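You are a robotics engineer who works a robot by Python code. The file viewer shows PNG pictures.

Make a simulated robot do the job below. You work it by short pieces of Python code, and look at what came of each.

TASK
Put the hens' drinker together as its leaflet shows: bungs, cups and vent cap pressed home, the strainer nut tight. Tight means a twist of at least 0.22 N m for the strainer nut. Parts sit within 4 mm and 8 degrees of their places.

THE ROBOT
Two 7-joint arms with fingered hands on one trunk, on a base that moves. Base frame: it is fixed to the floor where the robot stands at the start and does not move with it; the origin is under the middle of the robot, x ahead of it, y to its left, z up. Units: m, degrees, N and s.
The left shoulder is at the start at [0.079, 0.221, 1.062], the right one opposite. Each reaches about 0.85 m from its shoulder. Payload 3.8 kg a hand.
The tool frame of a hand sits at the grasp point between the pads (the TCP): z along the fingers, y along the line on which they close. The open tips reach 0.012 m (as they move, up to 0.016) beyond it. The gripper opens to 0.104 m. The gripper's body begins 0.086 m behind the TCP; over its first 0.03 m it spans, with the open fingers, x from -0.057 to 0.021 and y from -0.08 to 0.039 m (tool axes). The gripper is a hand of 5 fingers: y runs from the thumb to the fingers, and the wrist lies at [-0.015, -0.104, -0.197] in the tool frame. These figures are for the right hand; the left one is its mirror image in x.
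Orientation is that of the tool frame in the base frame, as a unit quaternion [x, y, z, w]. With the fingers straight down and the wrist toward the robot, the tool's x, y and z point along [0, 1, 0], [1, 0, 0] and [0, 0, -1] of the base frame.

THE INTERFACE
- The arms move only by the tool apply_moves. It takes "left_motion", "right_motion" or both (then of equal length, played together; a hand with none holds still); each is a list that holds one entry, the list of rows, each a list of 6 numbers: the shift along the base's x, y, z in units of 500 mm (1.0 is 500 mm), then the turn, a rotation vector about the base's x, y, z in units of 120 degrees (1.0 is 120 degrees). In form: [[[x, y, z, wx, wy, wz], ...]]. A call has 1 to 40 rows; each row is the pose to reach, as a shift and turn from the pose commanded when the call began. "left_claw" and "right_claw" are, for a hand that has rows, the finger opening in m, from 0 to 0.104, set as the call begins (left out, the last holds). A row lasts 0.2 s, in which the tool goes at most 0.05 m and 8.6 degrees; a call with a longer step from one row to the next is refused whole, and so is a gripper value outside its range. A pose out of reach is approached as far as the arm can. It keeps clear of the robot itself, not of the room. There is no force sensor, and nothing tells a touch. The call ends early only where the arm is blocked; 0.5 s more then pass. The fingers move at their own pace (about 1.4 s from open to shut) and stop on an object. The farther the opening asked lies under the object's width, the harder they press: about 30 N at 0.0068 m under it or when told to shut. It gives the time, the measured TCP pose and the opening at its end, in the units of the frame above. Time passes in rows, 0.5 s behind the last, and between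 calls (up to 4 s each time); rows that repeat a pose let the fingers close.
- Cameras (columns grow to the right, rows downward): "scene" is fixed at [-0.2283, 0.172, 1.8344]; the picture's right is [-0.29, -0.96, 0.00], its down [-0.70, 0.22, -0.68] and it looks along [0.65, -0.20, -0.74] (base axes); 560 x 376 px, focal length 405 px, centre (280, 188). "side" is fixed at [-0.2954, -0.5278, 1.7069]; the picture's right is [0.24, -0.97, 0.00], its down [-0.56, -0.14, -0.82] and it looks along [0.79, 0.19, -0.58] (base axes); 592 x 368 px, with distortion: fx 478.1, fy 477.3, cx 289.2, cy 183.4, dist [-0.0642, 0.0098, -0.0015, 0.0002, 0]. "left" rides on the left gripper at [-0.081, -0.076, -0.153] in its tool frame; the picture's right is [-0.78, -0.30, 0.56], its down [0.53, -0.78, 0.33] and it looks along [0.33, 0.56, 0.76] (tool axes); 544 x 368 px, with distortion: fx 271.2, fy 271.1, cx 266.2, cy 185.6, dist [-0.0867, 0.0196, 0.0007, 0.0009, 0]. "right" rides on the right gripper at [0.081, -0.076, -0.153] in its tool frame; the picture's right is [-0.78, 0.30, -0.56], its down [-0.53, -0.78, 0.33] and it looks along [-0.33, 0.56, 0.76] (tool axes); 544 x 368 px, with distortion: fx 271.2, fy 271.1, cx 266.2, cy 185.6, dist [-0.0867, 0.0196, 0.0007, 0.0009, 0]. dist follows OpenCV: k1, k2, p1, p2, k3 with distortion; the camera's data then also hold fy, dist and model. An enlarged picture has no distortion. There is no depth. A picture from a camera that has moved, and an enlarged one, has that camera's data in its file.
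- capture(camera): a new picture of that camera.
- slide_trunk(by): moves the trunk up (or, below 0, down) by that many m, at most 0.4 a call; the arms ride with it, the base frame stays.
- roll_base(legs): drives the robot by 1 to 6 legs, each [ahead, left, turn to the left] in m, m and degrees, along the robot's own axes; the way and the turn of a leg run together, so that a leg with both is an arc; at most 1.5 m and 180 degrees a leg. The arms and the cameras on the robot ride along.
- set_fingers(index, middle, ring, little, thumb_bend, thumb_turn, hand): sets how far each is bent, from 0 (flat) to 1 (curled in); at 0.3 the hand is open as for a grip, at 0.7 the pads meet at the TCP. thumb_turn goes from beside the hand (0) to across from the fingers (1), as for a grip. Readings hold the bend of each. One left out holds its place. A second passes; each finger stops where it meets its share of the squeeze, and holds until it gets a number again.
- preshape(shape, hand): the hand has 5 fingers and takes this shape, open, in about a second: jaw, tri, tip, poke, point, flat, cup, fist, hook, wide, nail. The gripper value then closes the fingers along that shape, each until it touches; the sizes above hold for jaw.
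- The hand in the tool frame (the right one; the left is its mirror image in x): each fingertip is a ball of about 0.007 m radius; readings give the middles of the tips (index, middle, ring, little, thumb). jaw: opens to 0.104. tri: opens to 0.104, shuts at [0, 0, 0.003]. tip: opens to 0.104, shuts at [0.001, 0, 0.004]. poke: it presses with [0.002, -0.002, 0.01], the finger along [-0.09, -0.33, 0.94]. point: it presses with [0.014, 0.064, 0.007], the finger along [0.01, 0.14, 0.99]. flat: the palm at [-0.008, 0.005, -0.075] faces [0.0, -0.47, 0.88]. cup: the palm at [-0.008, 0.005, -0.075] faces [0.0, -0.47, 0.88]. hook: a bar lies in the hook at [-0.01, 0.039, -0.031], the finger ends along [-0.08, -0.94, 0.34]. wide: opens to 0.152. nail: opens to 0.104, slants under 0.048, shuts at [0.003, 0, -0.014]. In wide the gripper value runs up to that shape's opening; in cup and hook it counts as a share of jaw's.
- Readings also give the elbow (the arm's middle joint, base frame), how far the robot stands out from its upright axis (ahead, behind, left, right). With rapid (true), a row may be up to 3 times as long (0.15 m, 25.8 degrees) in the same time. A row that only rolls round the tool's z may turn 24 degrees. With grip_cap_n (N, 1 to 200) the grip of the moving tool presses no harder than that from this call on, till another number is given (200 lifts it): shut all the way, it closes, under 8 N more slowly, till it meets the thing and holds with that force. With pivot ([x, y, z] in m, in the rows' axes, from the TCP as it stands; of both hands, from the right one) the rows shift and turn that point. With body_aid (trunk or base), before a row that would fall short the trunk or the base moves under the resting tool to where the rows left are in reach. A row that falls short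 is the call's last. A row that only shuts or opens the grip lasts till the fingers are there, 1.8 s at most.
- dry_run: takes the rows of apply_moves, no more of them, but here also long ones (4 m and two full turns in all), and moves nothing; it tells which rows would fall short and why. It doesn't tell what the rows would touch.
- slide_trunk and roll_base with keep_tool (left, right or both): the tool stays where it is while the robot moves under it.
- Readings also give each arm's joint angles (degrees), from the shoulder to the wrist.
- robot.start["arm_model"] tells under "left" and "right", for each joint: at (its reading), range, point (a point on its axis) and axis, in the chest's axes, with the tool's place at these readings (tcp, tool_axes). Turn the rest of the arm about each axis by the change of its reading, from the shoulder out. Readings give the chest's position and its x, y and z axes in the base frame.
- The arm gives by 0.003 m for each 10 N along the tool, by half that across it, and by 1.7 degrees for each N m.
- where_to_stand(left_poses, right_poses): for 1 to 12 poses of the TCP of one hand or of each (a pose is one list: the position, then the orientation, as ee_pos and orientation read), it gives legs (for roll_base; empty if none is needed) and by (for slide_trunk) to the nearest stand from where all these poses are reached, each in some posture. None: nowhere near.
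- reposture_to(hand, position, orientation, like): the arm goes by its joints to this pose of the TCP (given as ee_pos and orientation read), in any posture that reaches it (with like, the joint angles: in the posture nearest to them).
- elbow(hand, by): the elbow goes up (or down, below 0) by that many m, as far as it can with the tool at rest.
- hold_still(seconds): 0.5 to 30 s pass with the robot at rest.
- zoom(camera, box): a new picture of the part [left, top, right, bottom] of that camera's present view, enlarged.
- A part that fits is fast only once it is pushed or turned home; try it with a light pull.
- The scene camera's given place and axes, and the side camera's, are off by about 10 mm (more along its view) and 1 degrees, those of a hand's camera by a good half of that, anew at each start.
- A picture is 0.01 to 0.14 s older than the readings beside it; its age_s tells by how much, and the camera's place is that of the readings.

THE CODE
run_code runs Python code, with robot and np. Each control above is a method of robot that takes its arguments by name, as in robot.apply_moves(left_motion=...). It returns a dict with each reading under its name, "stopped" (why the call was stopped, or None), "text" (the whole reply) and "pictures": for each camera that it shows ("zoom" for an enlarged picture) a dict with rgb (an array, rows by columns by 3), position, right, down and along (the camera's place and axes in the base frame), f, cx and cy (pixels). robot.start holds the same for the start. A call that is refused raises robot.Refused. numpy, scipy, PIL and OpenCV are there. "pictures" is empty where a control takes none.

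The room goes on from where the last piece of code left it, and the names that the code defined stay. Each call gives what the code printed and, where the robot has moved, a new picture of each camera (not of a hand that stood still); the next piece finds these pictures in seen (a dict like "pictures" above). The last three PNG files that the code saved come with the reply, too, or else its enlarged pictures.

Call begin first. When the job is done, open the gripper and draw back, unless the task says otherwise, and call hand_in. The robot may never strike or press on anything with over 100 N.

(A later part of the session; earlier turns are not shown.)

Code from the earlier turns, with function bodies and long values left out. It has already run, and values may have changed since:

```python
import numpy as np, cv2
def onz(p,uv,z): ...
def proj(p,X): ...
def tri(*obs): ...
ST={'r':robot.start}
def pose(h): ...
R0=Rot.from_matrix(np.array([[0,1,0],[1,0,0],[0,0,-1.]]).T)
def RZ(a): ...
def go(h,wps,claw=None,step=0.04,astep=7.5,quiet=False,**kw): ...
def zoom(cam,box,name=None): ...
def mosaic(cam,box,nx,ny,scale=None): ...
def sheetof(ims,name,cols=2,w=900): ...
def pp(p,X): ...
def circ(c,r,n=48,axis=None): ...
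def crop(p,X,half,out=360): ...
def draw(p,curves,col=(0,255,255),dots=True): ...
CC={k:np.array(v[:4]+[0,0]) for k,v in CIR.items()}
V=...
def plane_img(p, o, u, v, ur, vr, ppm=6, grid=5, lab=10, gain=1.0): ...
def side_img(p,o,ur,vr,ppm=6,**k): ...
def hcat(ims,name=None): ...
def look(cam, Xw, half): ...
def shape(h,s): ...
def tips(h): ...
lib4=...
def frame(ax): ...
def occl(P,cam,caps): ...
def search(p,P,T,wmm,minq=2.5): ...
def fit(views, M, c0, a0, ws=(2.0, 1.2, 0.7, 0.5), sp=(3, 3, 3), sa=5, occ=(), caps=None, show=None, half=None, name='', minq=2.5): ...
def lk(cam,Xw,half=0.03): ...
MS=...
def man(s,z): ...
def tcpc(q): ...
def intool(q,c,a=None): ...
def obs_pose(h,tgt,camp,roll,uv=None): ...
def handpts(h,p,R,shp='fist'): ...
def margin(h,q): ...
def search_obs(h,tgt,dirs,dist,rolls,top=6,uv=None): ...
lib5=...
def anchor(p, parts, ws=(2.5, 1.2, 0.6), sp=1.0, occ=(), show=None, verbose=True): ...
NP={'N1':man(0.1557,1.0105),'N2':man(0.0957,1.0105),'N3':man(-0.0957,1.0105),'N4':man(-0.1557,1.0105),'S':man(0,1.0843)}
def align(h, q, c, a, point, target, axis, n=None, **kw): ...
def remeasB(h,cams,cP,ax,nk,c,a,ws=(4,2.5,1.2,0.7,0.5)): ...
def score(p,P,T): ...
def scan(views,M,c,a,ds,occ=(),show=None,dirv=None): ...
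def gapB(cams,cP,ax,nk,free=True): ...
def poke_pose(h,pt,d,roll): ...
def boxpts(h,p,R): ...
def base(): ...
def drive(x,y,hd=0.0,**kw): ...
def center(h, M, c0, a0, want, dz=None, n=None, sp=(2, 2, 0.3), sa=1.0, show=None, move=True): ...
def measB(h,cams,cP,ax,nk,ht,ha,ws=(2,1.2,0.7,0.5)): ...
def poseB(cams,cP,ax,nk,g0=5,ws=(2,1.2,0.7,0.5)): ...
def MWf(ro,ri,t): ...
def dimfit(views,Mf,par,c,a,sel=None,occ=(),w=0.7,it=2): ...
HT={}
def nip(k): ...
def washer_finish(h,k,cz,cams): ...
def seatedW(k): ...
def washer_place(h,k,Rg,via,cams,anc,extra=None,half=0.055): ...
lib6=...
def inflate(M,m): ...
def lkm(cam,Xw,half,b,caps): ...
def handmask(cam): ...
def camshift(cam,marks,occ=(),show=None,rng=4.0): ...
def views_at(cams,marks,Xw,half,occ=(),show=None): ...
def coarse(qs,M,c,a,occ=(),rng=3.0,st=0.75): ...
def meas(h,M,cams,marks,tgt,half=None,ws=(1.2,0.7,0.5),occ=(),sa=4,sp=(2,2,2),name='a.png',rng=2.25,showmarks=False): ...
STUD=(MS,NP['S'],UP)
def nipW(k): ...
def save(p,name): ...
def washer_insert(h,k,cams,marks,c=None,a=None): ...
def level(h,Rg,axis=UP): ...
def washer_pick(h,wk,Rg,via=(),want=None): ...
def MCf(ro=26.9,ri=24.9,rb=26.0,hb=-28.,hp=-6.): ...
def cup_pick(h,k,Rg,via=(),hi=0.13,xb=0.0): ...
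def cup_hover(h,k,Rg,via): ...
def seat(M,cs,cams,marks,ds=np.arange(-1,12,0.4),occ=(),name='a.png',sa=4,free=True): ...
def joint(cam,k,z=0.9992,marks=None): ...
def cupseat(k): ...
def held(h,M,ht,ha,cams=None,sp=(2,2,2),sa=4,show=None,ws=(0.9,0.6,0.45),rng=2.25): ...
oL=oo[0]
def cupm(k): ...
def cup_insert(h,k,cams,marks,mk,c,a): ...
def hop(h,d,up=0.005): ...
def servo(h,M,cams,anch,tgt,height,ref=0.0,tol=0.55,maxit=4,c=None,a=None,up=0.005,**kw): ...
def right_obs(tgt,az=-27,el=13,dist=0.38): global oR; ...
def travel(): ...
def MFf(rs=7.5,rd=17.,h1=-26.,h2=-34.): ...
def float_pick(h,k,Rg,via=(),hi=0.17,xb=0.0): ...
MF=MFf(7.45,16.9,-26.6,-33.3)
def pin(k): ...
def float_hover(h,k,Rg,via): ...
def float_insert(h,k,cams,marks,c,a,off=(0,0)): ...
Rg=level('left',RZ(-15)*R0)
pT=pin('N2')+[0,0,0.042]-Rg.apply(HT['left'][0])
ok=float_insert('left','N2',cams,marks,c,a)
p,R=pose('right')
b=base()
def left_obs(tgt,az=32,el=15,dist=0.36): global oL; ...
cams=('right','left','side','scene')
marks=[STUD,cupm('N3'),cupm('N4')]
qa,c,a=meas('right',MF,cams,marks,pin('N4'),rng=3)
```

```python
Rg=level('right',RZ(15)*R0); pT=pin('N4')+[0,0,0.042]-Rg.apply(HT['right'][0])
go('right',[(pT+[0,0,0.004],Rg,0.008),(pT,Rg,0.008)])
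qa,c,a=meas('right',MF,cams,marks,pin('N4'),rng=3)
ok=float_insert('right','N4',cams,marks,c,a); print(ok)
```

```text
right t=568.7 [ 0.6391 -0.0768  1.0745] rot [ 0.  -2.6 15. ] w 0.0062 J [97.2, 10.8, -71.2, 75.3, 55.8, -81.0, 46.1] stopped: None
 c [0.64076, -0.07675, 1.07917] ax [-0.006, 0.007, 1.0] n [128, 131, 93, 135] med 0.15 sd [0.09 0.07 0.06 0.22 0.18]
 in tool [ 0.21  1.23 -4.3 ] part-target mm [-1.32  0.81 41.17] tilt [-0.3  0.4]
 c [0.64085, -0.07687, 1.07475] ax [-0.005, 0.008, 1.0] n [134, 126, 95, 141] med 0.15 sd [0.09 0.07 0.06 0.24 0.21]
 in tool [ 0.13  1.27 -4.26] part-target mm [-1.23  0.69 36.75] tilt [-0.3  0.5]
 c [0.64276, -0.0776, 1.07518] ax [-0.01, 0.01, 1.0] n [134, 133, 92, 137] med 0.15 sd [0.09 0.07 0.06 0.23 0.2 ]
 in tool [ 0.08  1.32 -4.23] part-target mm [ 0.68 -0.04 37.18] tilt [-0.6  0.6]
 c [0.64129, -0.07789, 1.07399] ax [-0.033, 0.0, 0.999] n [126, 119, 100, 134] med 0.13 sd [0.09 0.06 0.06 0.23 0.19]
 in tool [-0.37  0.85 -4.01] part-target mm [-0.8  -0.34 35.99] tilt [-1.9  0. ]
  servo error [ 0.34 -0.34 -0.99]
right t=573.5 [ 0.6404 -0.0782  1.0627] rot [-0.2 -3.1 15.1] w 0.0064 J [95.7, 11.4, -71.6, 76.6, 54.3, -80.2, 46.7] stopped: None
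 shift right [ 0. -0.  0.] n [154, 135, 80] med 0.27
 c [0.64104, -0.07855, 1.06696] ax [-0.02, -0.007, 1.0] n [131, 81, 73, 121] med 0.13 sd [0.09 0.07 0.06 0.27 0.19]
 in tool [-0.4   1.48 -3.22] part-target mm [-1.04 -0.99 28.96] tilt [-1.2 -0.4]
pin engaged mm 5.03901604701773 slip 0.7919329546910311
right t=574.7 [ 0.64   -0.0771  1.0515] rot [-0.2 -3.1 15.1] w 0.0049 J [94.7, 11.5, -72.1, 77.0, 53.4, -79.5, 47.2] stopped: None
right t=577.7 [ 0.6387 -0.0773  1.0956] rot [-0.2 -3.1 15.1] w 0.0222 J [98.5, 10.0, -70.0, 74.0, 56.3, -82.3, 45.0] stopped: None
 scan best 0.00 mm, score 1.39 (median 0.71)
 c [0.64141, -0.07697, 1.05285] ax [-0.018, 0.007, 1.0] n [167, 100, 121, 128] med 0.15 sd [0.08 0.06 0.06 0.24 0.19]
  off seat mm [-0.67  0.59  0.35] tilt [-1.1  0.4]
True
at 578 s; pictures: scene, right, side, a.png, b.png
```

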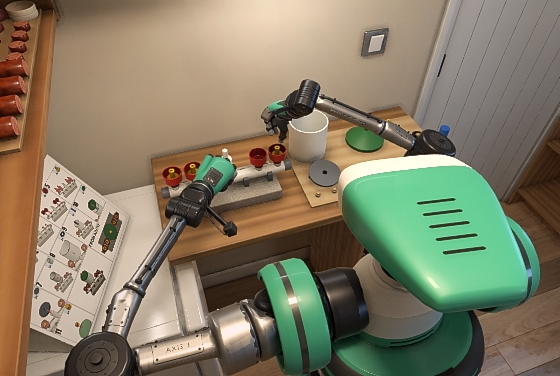

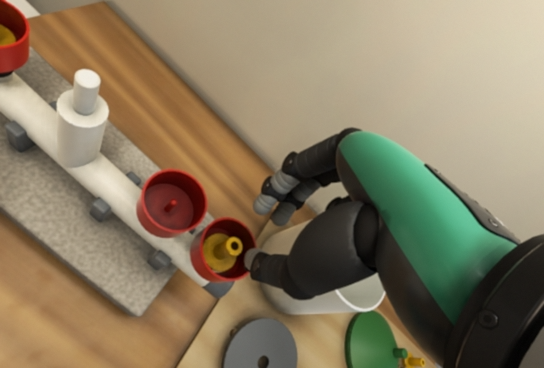

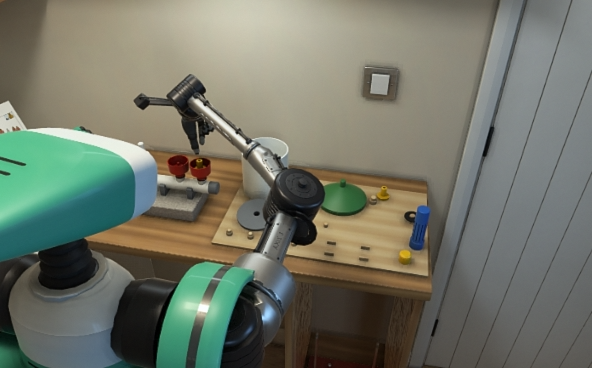

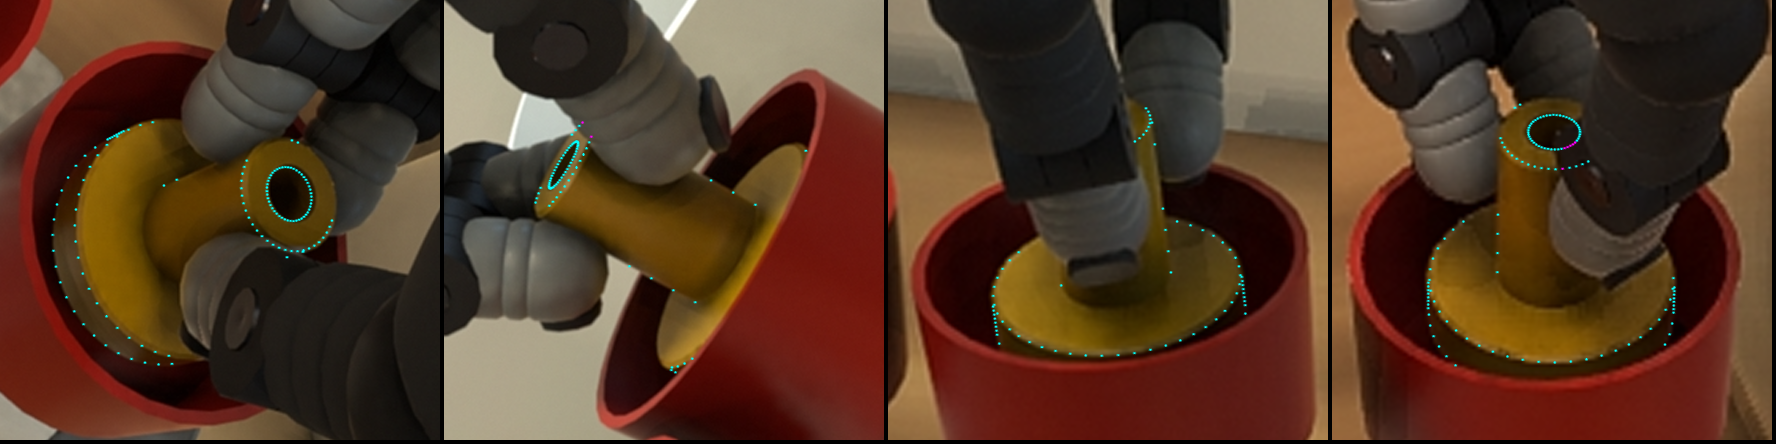

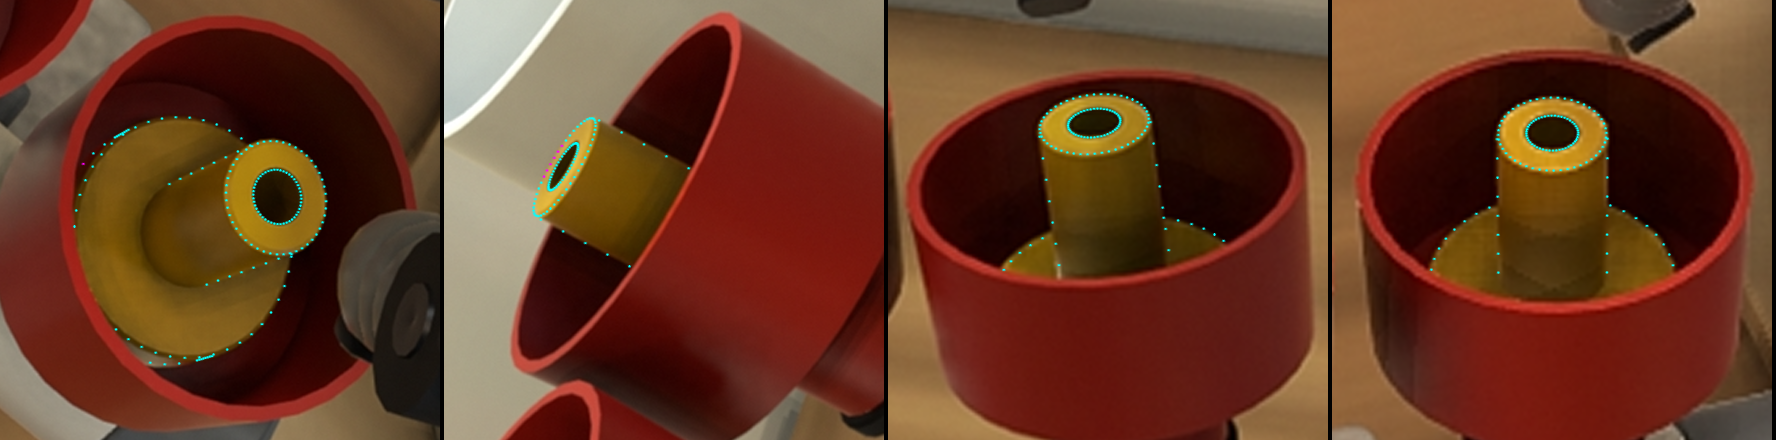

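```python
travel(); drive(0.09,-0.41); float_pick('right','F1',RZ(3)*R0,xb=0.0); print(ST['r']['right_elbow'] if 'right_elbow' in ST['r'] else [k for k in ST['r']])
```

```text
base [0.0904, -0.4124, 0.3] None L [0.5473, -0.2144, 1.1794] R [0.5322, -0.7106, 1.1607]
right t=589.2 [ 0.7892 -0.5422  0.9733] rot [-0.1  0.1  3.2] w 0.0273 J [83.5, 24.2, -64.4, 65.0, 49.8, -71.0, 33.9] stopped: None
 c [0.78837, -0.54027, 0.94382] ax [-0.007, 0.007, 1.0] n [189] med 0.07 sd [0.13 0.13 0.26 0.2  0.21]
  in tool [ 1.3184 -1.3489 28.9929] need [ -2.4652   1.1207 -33.4917]
right t=590.1 [ 0.7863 -0.5427  0.9596] rot [-0.1  0.1  3.2] w 0.0273 J [83.1, 25.1, -66.5, 66.0, 50.2, -69.4, 35.4] stopped: None
 c [0.7879, -0.54091, 0.9439] ax [-0.004, 0.001, 1.0] n [182] med 0.10 sd [0.16 0.15 0.28 0.26 0.25]
  in tool [-0.2811  1.3603 16.1263] need [  0.3974  -0.3033 -20.6253]
right t=591.1 [ 0.7878 -0.5436  0.9394] rot [-0.1  0.1  3.2] w 0.0273 J [81.2, 25.3, -66.8, 65.9, 49.1, -67.6, 35.7] stopped: None
 c [0.78722, -0.541, 0.94397] ax [-0.003, 0.002, 1.0] n [171] med 0.10 sd [0.17 0.16 0.27 0.28 0.29]
  in tool [ 1.2846  1.7861 -4.3886] need [ 0.7124  1.3267 -0.1135]
right t=591.5 [ 0.7862 -0.5414  0.9368] rot [-0.1  0.1  3.2] w 0.0273 J [81.1, 25.2, -66.8, 66.0, 49.0, -67.6, 35.9] stopped: None
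tri 0.0068 [0.66, 0.67, 0.99, 1.0, 0.67, 1.0] [[0.0089, 0.0113, 0.0039], [-0.0085, 0.0103, 0.0043], [-0.0241, -0.0067, -0.0609], [-0.0366, -0.0071, -0.0657], [-0.0006, -0.0117, 0.0024]]
right t=594.6 [ 0.7865 -0.5414  0.9639] rot [-0.1  0.1  3.2] w 0.0067 J [83.2, 24.9, -65.6, 66.1, 49.9, -70.3, 35.1] stopped: None
tri 0.0067 [0.66, 0.67, 0.99, 1.0, 0.67, 1.0] [[0.0089, 0.0113, 0.0039], [-0.0085, 0.0103, 0.0043], [-0.0248, -0.0065, -0.062], [-0.0372, -0.0065, -0.0686], [-0.0006, -0.0117, 0.0024]]
 c [0.78971, -0.54029, 0.97082] ax [0.034, 0.037, 0.999] n [144] med 0.12 sd [0.44 0.4  0.78 0.44 0.42]
  in tool mm [ 0.86  3.47 -6.16] [ 0.0327  0.0371 -0.9988]
[0.4069, -0.7328, 1.1087]
at 595 s; pictures: scene, right, left, side, c.png
```

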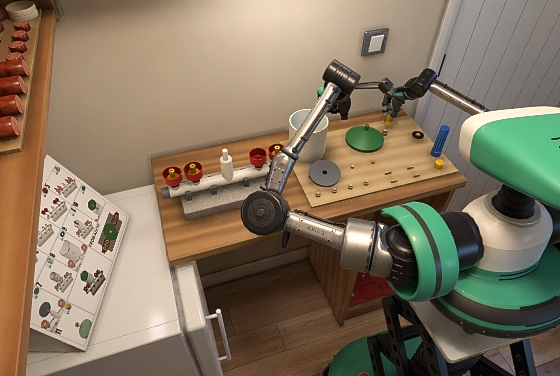

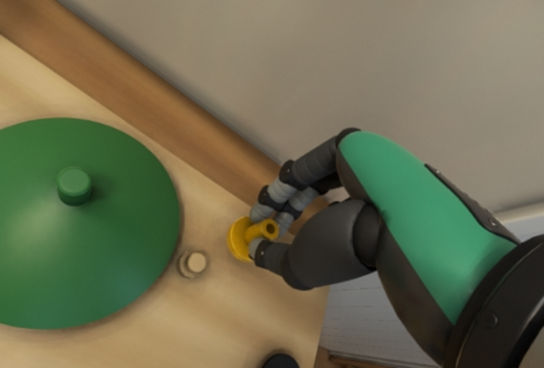

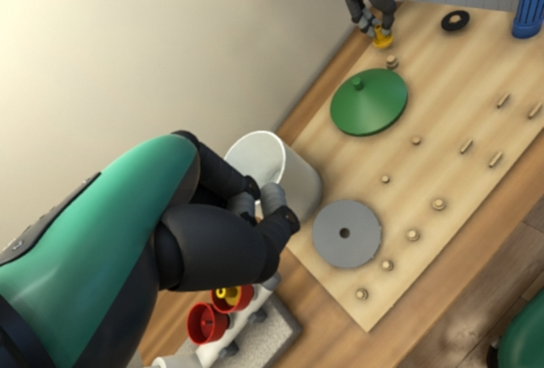

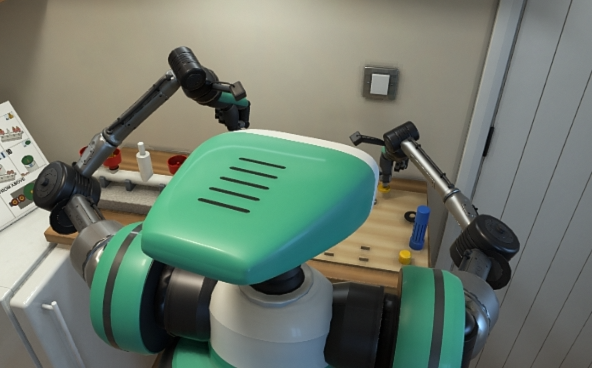

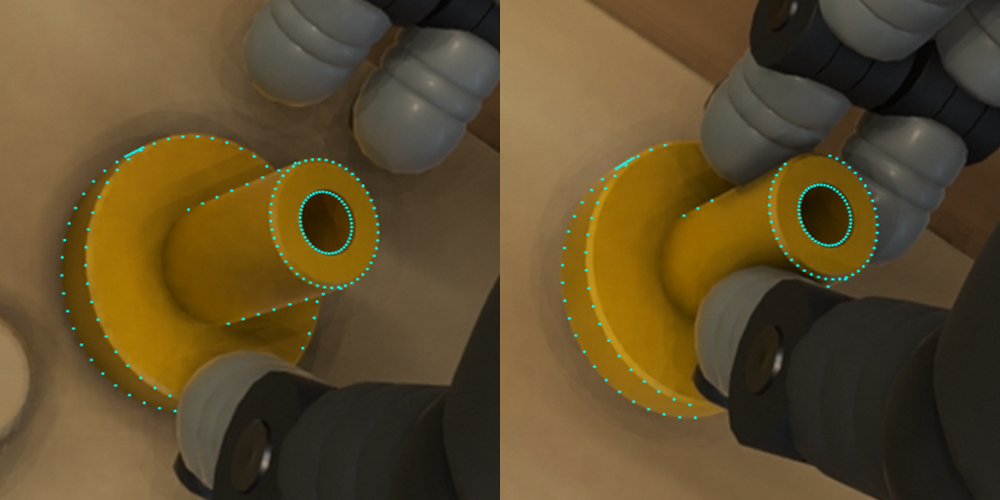

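```python
p,R=pose('right'); b=base()
go('right',[(np.r_[p[:2],1.0],None,0.015),(np.r_[p[0]-0.03,p[1],1.09],None,0.03),([b[0]+0.48,b[1]-0.2,1.16],RZ(15)*R0)]); tips('right')
drive(0.03,-0.14)
left_obs(NP['N3']+[0,-0.02,0.035],az=26,el=15,dist=0.35)
float_hover('right','N3',RZ(18)*R0,[([0.57,-0.1,1.15],RZ(18)*R0)])
cams=('right','left','side','scene'); marks=[STUD,cupm('N3'),cupm('N4')]
qa,c,a=meas('right',MF,cams,marks,pin('N3'),rng=3)
```

```text
right t=597.8 [ 0.5713 -0.6118  1.1569] rot [ 0.2 -0.3 14.5] w 0.0039 J [90.6, 57.1, -47.7, 114.0, 77.5, -95.9, 35.9] stopped: None
tri 0.0039 [0.66, 0.67, 1.0, 1.0, 0.69, 1.0] [[0.0089, 0.0113, 0.0039], [-0.0085, 0.0103, 0.0043], [-0.0245, -0.005, -0.0625], [-0.0372, -0.0065, -0.0686], [-0.0003, -0.0118, 0.004]]
base [0.0317, -0.1439, 0.1] None L [0.4897, 0.0566, 1.1799] R [0.5117, -0.3417, 1.1584]
0 m6 az26 el15 roll60 [0.5102 0.1117 1.0988] [ 73. 104. -63. 138.  64. -14.   7.] zmin 1.066 near 0.182 elbow [0.04 0.37 1.19] turn 50
left t=603.3 [0.5097 0.1123 1.0966] rot [ 12.7 -44.3 -40.6] w 0.0 J [70.4, 104.2, -60.8, 137.6, 62.9, -12.7, 8.6] stopped: None
right t=606.7 [ 0.6367 -0.0198  1.0754] rot [ 2.1 -1.8 18. ] w 0.0054 J [96.9, 0.8, -69.0, 65.5, 54.7, -79.1, 43.9] stopped: None
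 c [0.64068, -0.01948, 1.08175] ax [0.013, -0.086, 0.996] n [146, 139, 95, 147] med 0.17 sd [0.11 0.07 0.09 0.26 0.19]
 in tool [-0.32  3.42 -6.05] part-target mm [ 0.66 -1.89 43.75] tilt [ 0.8 -4.9]
at 607 s; pictures: scene, right, left, side, a.png
```

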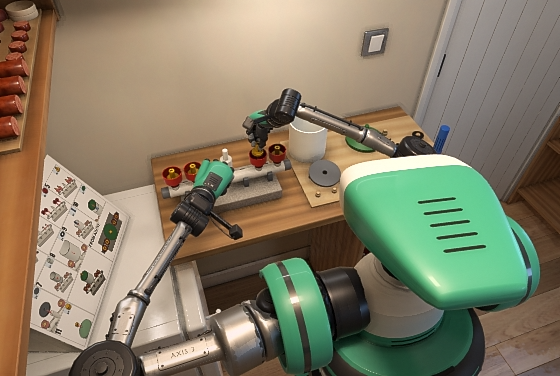

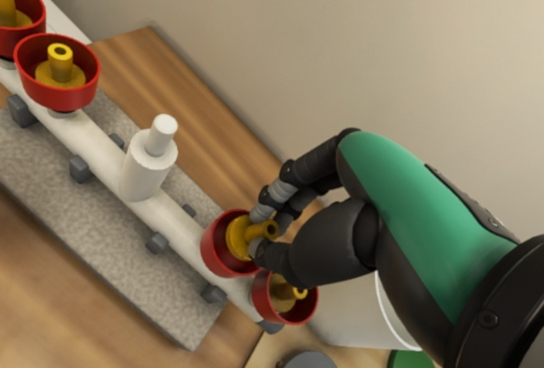

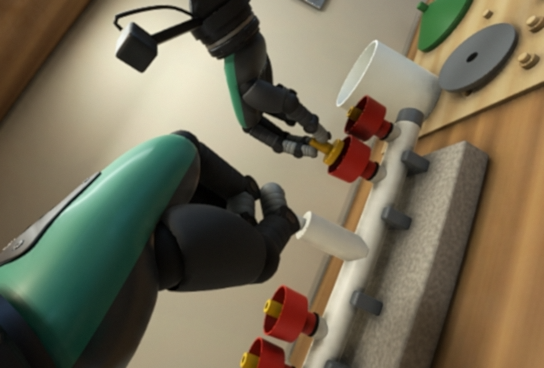

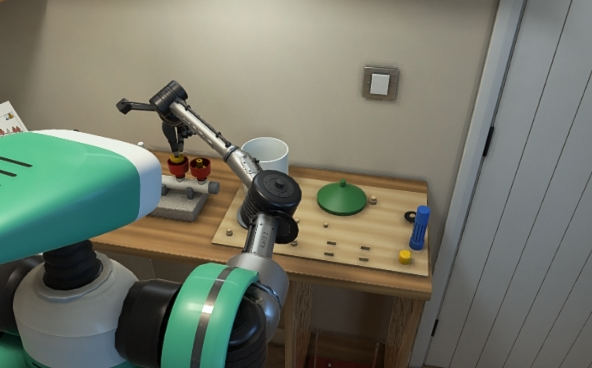

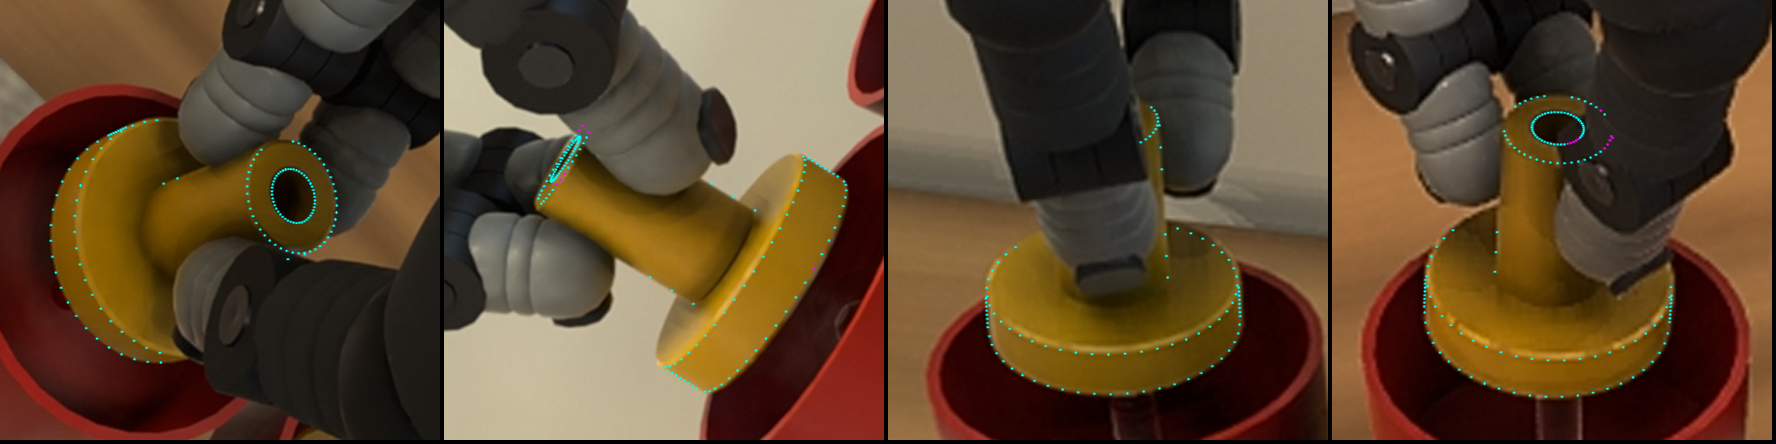

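```python
Rg=level('right',RZ(18)*R0); pT=pin('N3')+[0,0,0.043]-Rg.apply(HT['right'][0])
go('right',[(pT+[0,0,0.004],Rg,0.008),(pT,Rg,0.008)])
qa,c,a=meas('right',MF,cams,marks,pin('N3'),rng=3)
if np.degrees(np.linalg.norm(a[:2]))<2:
    ok=float_insert('right','N3',cams,marks,c,a); print(ok)
```

```text
right t=607.5 [ 0.6347 -0.0199  1.0762] rot [-2.7 -1.7 18.2] w 0.0054 J [99.6, -1.3, -74.3, 62.4, 56.5, -79.3, 43.2] stopped: None
 c [0.6388, -0.0185, 1.08186] ax [-0.0, 0.002, 1.0] n [144, 141, 103, 146] med 0.15 sd [0.11 0.08 0.06 0.28 0.2 ]
 in tool [-0.19  3.33 -6.26] part-target mm [-1.22 -0.9  43.86] tilt [-0.   0.1]
 c [0.64095, -0.01566, 1.07458] ax [-0.028, 0.058, 0.998] n [146, 137, 96, 145] med 0.16 sd [0.12 0.08 0.07 0.27 0.2 ]
 in tool [ 0.53  3.21 -6.5 ] part-target mm [ 0.93  1.94 36.58] tilt [-1.6  3.3]
 c [0.63963, -0.01693, 1.07494] ax [-0.033, 0.065, 0.997] n [134, 138, 92, 142] med 0.15 sd [0.12 0.08 0.06 0.28 0.2 ]
 in tool [ 0.5   3.27 -6.21] part-target mm [-0.39  0.66 36.94] tilt [-1.9  3.7]
 c [0.64065, -0.01626, 1.07498] ax [0.027, 0.012, 1.0] n [136, 141, 111, 134] med 0.14 sd [0.11 0.08 0.07 0.27 0.21]
 in tool [-0.48  3.76 -5.98] part-target mm [ 0.63  1.34 36.98] tilt [1.5 0.7]
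 c [0.64044, -0.01573, 1.07514] ax [-0.011, 0.052, 0.999] n [137, 145, 107, 132] med 0.14 sd [0.11 0.08 0.06 0.26 0.19]
 in tool [ 0.15  3.5  -6.25] part-target mm [ 0.42  1.87 37.14] tilt [-0.6  3. ]
  servo error [0.8  0.1  0.19]
False
at 612 s; pictures: scene, right, side, a.png
```

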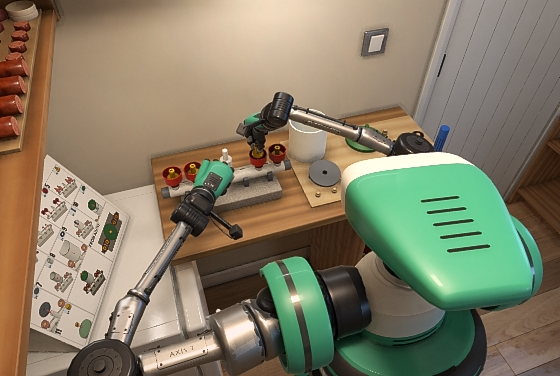

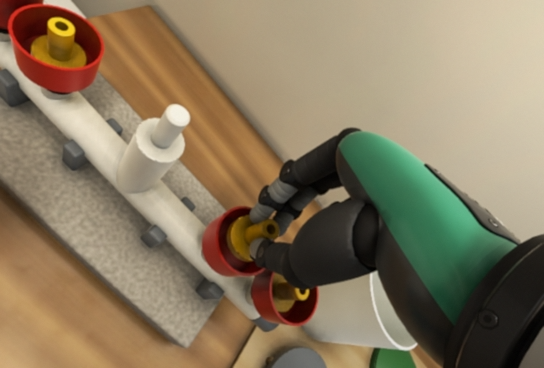

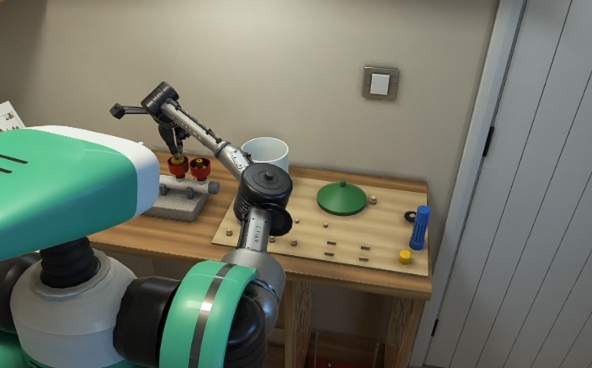

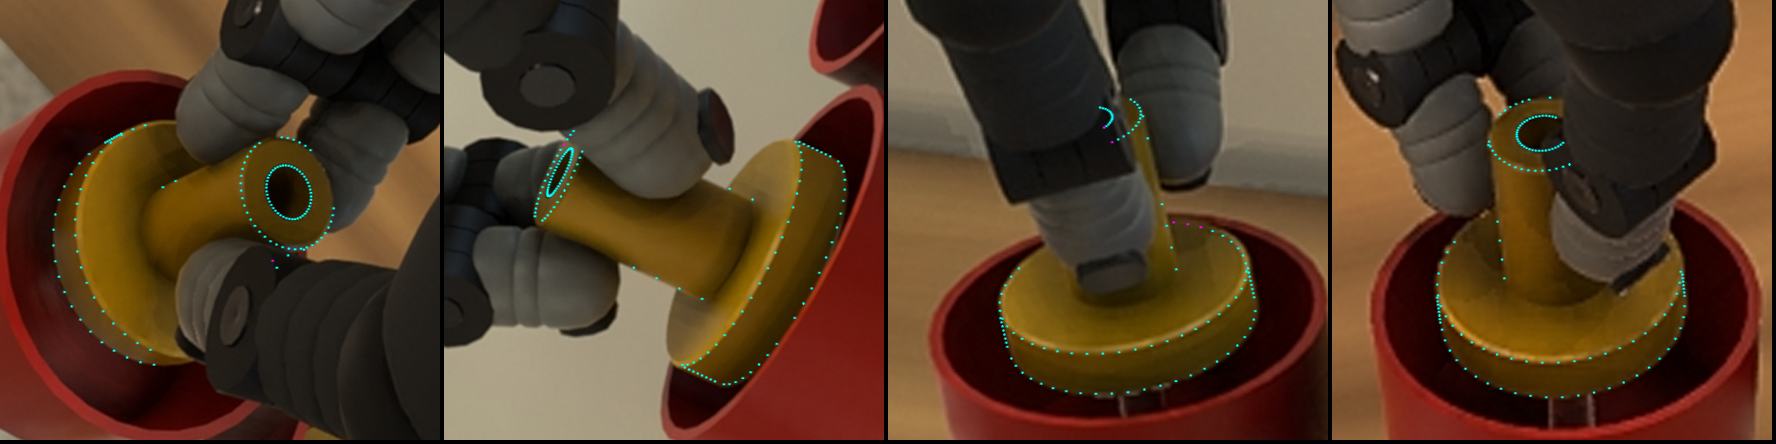

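```python
qa,c,a=meas('right',MF,cams,marks,pin('N3'),rng=3)
ok=float_insert('right','N3',cams,marks,c,a); print(ok)
```

```text
c [0.64044, -0.01576, 1.07514] ax [-0.011, 0.051, 0.999] n [136, 143, 108, 133] med 0.14 sd [0.11 0.07 0.06 0.27 0.19]
 in tool [ 0.11  3.5  -6.24] part-target mm [ 0.42  1.83 37.14] tilt [-0.6  2.9]
 c [0.63847, -0.01593, 1.07516] ax [-0.016, 0.062, 0.998] n [135, 135, 95, 144] med 0.16 sd [0.1  0.09 0.06 0.25 0.21]
 in tool [ 0.74  3.34 -6.38] part-target mm [-1.55  1.66 37.16] tilt [-0.9  3.5]
 c [0.64017, -0.01587, 1.07466] ax [-0.008, 0.055, 0.998] n [129, 123, 101, 135] med 0.14 sd [0.09 0.07 0.06 0.24 0.2 ]
 in tool [ 0.34  3.51 -6.19] part-target mm [ 0.15  1.73 36.66] tilt [-0.5  3.1]
  servo error [ 0.43 -0.14 -0.28]
right t=615.6 [ 0.6367 -0.0163  1.0608] rot [-2.8 -1.7 18.1] w 0.0053 J [97.7, -1.4, -74.3, 62.7, 54.7, -78.5, 43.7] stopped: None
 c [0.64045, -0.01574, 1.06612] ax [-0.01, 0.053, 0.999] n [133, 85, 85, 116] med 0.14 sd [0.1  0.08 0.07 0.32 0.21]
 in tool [ 0.28  3.52 -6.31] part-target mm [ 0.43  1.85 28.12] tilt [-0.6  3. ]
pin engaged mm 5.877622161214013 slip -0.12364671095644544
right t=616.7 [ 0.6345 -0.0166  1.0507] rot [-2.8 -1.7 18.2] w 0.0053 J [96.7, -1.0, -74.8, 63.7, 54.0, -78.0, 44.3] stopped: None
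right t=619.9 [ 0.6344 -0.0158  1.0965] rot [-2.8 -1.6 18.1] w 0.0256 J [104.8, -2.4, -76.0, 59.7, 61.3, -79.4, 42.6] stopped: None
 scan best 0.00 mm, score 1.36 (median 0.70)
 c [0.64006, -0.01708, 1.05278] ax [-0.023, 0.013, 1.0] n [172, 102, 121, 129] med 0.16 sd [0.07 0.05 0.06 0.25 0.19]
  off seat mm [0.05 0.51 0.28] tilt [-1.3  0.7]
True
at 620 s; pictures: scene, right, side, a.png, b.png
```

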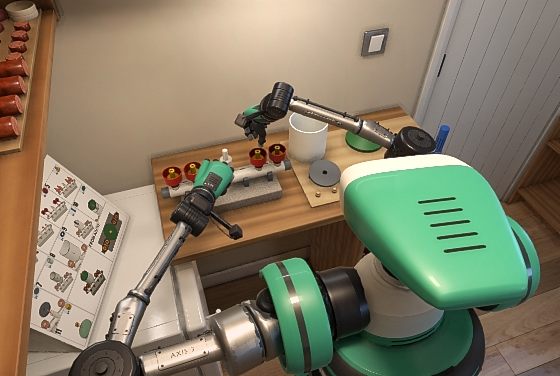

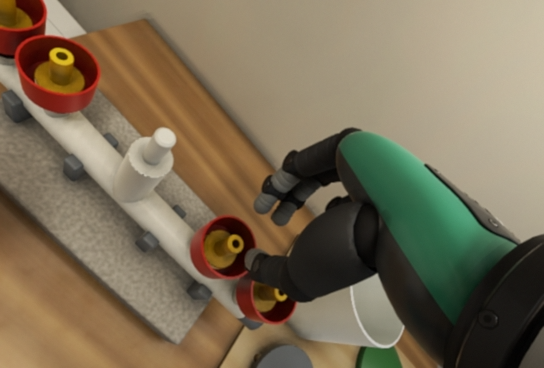

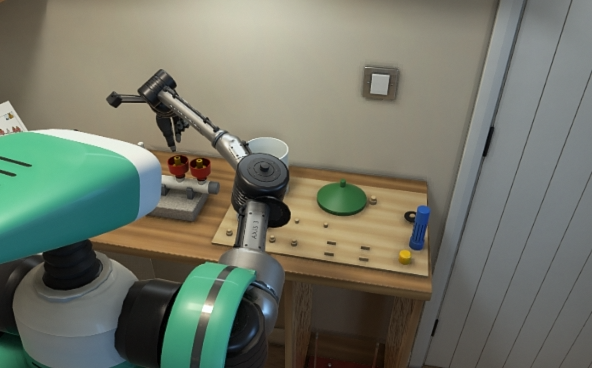

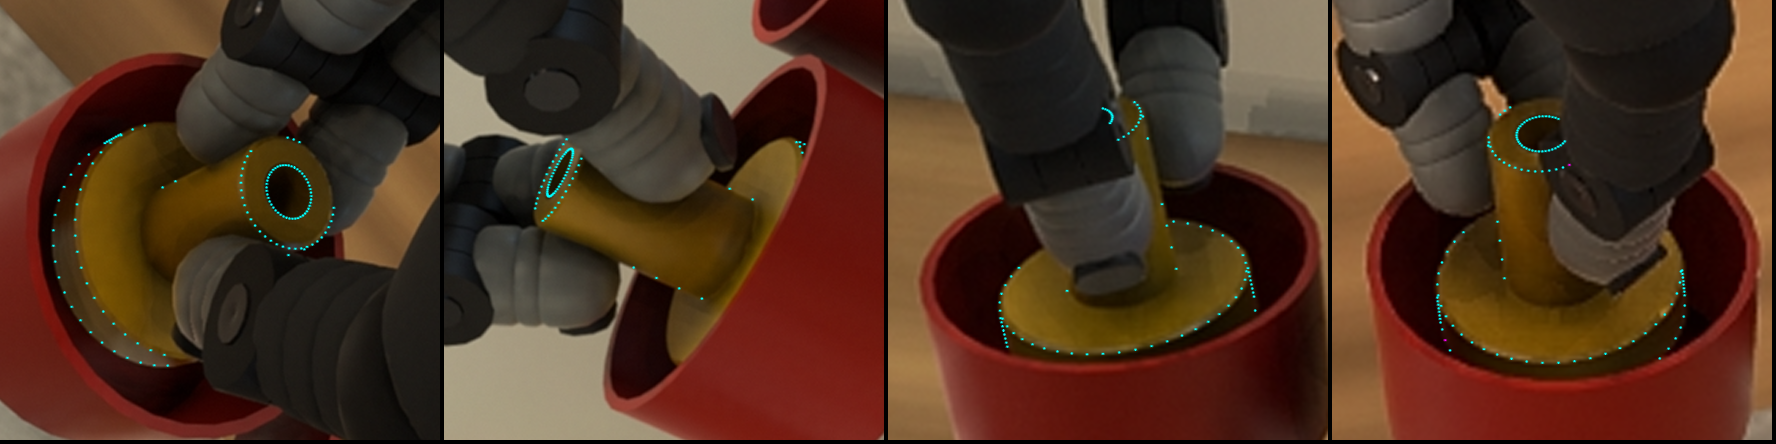

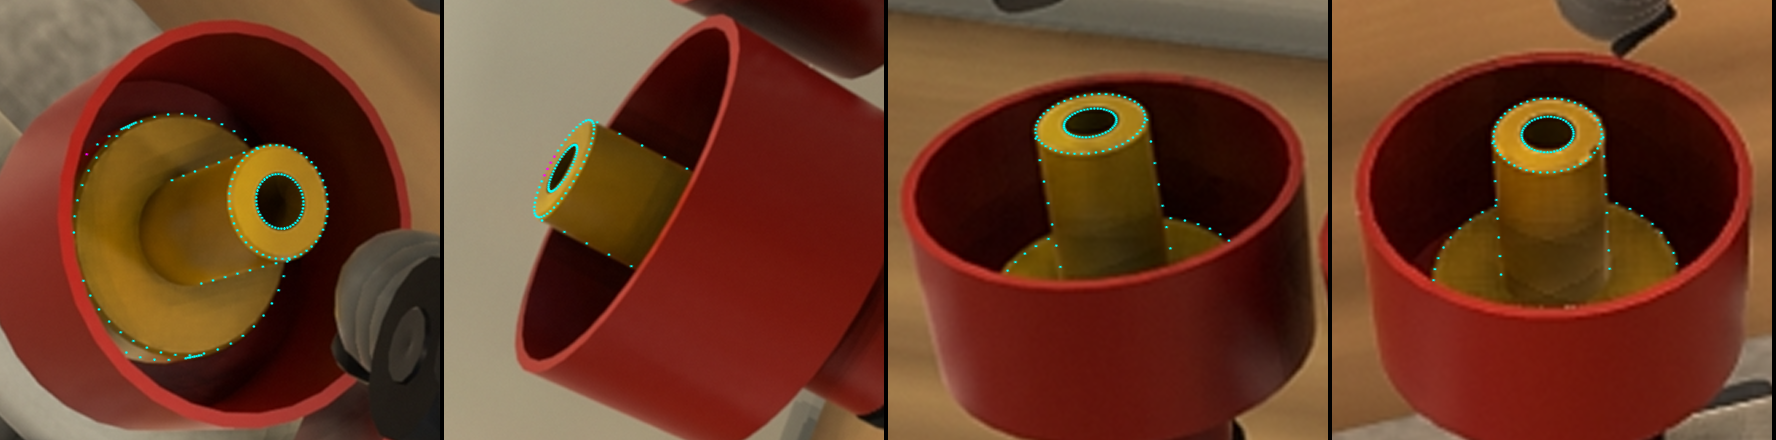

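```python
travel()
import inspect
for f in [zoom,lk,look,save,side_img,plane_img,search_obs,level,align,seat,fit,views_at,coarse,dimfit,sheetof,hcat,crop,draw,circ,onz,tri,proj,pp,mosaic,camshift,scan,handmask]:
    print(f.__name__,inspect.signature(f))
z1=robot.zoom(camera='scene',box=[25,160,135,260])['pictures']['zoom']['rgb']
z2=robot.zoom(camera='scene',box=[15,250,125,350])['pictures']['zoom']['rgb']
print(z1.shape)
from PIL import Image
Image.fromarray(z1).save('a.png'); Image.fromarray(z2).save('b.png')
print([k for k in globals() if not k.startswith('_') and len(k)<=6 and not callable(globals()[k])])
```

```text
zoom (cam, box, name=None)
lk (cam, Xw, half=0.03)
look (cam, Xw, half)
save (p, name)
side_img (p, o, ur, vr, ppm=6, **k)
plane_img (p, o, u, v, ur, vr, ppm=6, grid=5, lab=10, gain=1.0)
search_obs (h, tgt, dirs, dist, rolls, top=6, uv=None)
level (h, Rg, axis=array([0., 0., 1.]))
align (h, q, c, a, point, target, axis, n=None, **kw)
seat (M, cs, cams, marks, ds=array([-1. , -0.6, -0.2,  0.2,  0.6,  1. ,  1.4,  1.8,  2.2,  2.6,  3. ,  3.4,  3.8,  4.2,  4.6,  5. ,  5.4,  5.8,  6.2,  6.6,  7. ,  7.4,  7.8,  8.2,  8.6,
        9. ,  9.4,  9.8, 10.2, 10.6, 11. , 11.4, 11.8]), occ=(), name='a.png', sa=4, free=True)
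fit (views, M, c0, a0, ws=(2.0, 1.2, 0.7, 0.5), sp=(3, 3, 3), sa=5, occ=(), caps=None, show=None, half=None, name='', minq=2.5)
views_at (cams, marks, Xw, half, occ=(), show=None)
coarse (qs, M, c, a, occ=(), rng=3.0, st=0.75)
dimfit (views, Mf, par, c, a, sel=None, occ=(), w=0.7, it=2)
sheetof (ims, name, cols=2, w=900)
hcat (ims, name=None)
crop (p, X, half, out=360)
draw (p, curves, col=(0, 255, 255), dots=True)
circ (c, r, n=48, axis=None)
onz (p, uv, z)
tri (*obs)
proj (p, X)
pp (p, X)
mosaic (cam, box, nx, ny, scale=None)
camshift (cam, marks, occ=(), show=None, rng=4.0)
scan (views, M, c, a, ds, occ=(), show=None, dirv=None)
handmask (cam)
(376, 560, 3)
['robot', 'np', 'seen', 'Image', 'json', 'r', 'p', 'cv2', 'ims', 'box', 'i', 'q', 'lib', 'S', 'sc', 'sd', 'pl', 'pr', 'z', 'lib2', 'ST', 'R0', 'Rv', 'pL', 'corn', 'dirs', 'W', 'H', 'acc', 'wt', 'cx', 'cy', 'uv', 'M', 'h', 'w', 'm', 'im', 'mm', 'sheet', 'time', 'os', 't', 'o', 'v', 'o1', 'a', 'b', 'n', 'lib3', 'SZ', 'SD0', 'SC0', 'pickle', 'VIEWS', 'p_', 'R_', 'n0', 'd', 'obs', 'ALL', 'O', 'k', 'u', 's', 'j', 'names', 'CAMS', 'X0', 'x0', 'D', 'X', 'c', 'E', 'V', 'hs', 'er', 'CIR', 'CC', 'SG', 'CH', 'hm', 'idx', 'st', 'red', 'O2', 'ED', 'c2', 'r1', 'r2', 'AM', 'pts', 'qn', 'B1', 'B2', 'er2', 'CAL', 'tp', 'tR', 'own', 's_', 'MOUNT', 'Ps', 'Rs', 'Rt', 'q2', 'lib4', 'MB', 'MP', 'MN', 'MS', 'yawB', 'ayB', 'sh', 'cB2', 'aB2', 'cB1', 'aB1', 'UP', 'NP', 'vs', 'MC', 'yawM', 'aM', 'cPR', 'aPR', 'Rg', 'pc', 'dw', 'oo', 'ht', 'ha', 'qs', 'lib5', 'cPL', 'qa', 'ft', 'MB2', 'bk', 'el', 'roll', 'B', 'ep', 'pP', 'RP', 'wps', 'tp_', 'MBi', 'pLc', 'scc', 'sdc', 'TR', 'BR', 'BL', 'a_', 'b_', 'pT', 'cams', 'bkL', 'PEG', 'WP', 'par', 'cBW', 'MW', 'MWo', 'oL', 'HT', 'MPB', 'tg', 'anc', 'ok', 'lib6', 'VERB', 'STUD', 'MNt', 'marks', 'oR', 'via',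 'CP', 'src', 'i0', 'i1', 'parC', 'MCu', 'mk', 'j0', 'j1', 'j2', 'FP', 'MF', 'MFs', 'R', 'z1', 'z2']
at 626 s; pictures: scene, right, left, side, a.png, b.png
```

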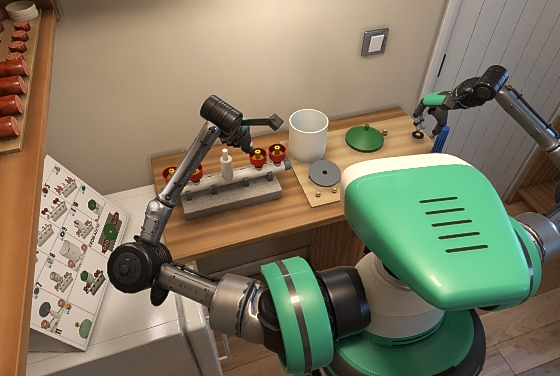

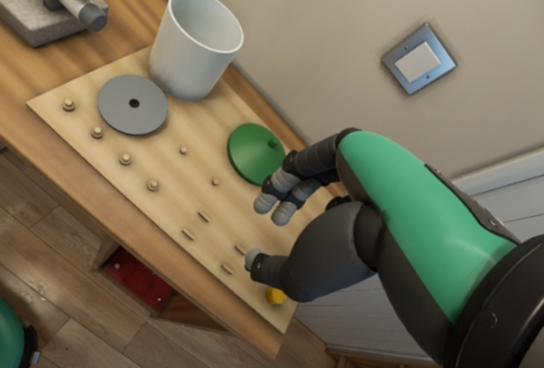

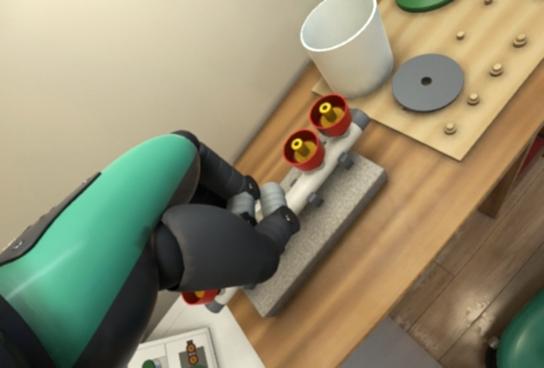

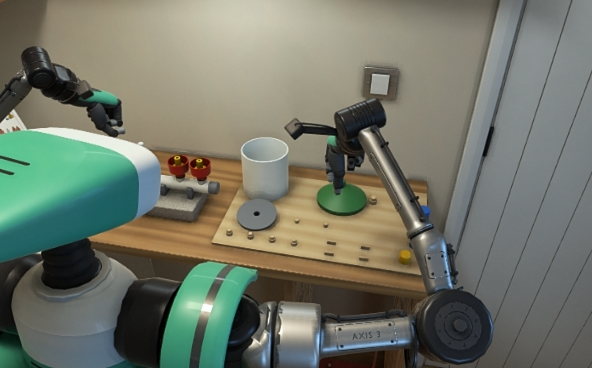

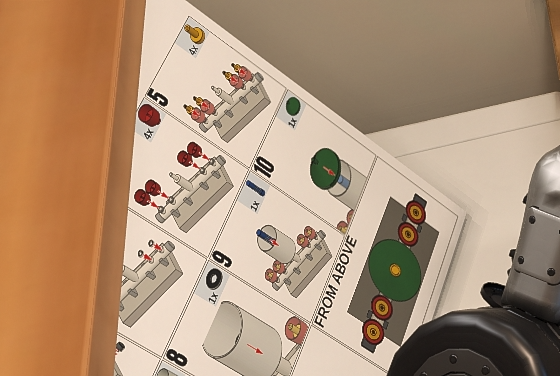

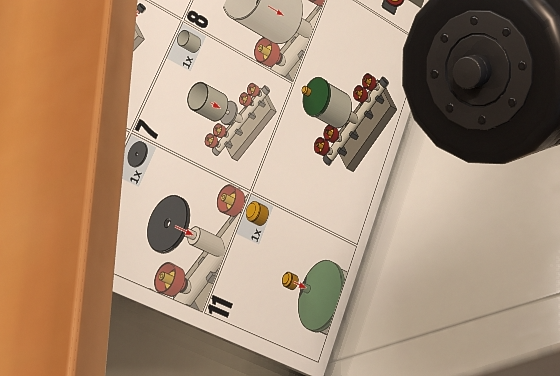

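```python
print(MWf(52,8,8)); print(MF); print(MS); print(STUD); print(CC['D'],CC['T'])
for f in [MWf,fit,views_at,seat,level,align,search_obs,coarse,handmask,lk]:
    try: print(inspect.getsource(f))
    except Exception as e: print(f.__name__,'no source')
print(len(lib4),len(lib5),len(lib6))
```

```text
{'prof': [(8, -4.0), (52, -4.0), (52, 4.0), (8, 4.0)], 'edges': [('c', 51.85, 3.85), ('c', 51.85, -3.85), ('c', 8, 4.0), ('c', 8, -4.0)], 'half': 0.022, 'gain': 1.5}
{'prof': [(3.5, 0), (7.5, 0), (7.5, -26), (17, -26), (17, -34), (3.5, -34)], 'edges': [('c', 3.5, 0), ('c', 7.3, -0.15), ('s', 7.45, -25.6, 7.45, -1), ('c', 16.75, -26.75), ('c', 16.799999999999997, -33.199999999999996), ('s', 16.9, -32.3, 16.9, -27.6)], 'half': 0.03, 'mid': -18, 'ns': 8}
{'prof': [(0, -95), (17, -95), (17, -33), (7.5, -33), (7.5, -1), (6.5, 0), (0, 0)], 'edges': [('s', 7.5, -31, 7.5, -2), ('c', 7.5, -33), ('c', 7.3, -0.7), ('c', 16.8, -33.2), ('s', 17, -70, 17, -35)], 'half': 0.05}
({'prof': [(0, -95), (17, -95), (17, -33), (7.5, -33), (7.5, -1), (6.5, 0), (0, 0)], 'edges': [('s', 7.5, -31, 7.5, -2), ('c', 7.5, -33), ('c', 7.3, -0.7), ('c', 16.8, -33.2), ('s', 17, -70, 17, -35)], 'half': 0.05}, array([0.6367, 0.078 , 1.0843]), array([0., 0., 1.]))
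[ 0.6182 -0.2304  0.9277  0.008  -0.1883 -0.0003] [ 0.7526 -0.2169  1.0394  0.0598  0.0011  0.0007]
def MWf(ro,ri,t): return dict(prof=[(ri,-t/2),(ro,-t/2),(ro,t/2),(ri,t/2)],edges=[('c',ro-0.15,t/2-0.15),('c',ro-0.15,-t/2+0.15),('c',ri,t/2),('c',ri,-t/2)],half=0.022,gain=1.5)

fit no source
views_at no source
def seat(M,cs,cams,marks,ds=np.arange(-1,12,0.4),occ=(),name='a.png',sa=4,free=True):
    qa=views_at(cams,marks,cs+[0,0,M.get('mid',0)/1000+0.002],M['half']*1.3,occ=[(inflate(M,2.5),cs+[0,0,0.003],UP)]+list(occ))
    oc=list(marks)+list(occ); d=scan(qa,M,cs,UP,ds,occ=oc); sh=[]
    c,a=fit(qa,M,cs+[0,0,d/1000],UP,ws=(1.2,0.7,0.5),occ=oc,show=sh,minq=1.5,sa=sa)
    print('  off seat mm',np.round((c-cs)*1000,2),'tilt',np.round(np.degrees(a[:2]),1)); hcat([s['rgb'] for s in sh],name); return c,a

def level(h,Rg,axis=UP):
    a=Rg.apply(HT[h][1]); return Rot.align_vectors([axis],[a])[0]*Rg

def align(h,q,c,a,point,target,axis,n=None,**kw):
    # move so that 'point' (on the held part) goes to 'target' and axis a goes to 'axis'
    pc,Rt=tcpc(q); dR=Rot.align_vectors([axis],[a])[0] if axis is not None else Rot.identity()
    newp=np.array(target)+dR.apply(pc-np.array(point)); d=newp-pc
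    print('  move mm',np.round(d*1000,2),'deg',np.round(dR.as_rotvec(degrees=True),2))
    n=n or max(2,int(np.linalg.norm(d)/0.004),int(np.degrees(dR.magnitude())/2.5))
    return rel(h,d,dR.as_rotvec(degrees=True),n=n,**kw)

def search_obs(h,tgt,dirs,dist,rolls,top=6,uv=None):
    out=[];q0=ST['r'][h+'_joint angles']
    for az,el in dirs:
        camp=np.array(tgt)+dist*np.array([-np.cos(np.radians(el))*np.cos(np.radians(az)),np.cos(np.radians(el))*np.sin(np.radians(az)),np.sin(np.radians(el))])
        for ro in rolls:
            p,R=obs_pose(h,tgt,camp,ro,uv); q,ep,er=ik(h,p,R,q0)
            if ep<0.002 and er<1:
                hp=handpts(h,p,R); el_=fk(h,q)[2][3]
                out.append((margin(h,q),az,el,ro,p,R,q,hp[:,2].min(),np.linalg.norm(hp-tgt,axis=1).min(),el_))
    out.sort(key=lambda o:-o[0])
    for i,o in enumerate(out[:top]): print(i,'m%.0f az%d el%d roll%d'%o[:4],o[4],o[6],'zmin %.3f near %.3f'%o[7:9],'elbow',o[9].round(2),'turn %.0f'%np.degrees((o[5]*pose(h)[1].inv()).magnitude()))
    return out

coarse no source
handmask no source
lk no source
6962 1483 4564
at 626 s; pictures: none, as the robot has not moved
```

```python
def MDf(ro,ri,t): return dict(prof=[(ri,-t),(ro,-t),(ro,0),(ri,0)],edges=[('c',ro-0.15,-0.15),('c',ro-0.15,-t+0.15),('c',ri,0),('c',ri,-t)],half=0.058,gain=1.2,mid=-t/2)
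MD=MDf(52,8,8); cD=CC['D'][:3].copy(); aD=np.array([-0.188,0,1]); aD/=np.linalg.norm(aD)
qs=[lk(c_,cD,0.06) for c_ in ('right','left','side','scene')]; sh=[]
cD,aD=fit(qs,MD,cD,aD,show=sh); hcat([s['rgb'] for s in sh],'a.png')
vv=[v for v in V if 'rgb' in v]
sh=[]; good=[]
for i,v in enumerate(V):
    uv=pp(v,cD[None])[0] if pp(v,cD[None]).ndim>1 else pp(v,cD[None])
    H_,W_=v['rgb'].shape[:2]
    if 30<uv[0]<W_-30 and 30<uv[1]<H_-30 and (cD-v['position'])@v['along']>0.05:
        d=cD-v['position']; print(i,v['position'].round(2),'el %.0f'%np.degrees(np.arcsin(-d[2]/np.linalg.norm(d))),'mm/px %.2f'%(1000*np.linalg.norm(d)/v['f'])); good.append(i)
sheetof([crop(V[i],cD,0.07,450) for i in good][:12],'b.png',4,450)
```

```text
c [0.61776, -0.23067, 0.92796] ax [-0.179, 0.002, 0.984] n [115, 136, 136, 134] med 0.26 sd [0.09 0.05 0.09 0.17 0.18]
0 [ 0.44 -0.11  1.33] el 62 mm/px 0.64
1 [ 0.43 -0.26  1.32] el 64 mm/px 0.61
2 [ 0.49 -0.01  1.34] el 58 mm/px 0.67
3 [0.42 0.08 1.33] el 48 mm/px 0.76
5 [0.44 0.05 1.29] el 48 mm/px 0.69
6 [ 0.44 -0.2   1.3 ] el 64 mm/px 0.57
7 [ 0.45 -0.1   1.36] el 64 mm/px 0.67
8 [ 0.41 -0.48  1.31] el 49 mm/px 0.70
9 [ 0.47 -0.53  1.3 ] el 49 mm/px 0.70
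10 [ 0.5  -0.35  1.32] el 68 mm/px 0.60
11 [ 0.4  -0.37  1.26] el 52 mm/px 0.60
12 [ 0.49 -0.19  1.28] el 69 mm/px 0.53
13 [ 0.44 -0.27  1.34] el 66 mm/px 0.63
14 [ 0.44 -0.18  1.34] el 66 mm/px 0.63
15 [ 0.44 -0.18  1.34] el 66 mm/px 0.63
16 [-0.29 -0.53  1.71] el 39 mm/px 0.50
17 [-0.23  0.18  1.84] el 44 mm/px 0.70
at 626 s; pictures: a.png, b.png
```

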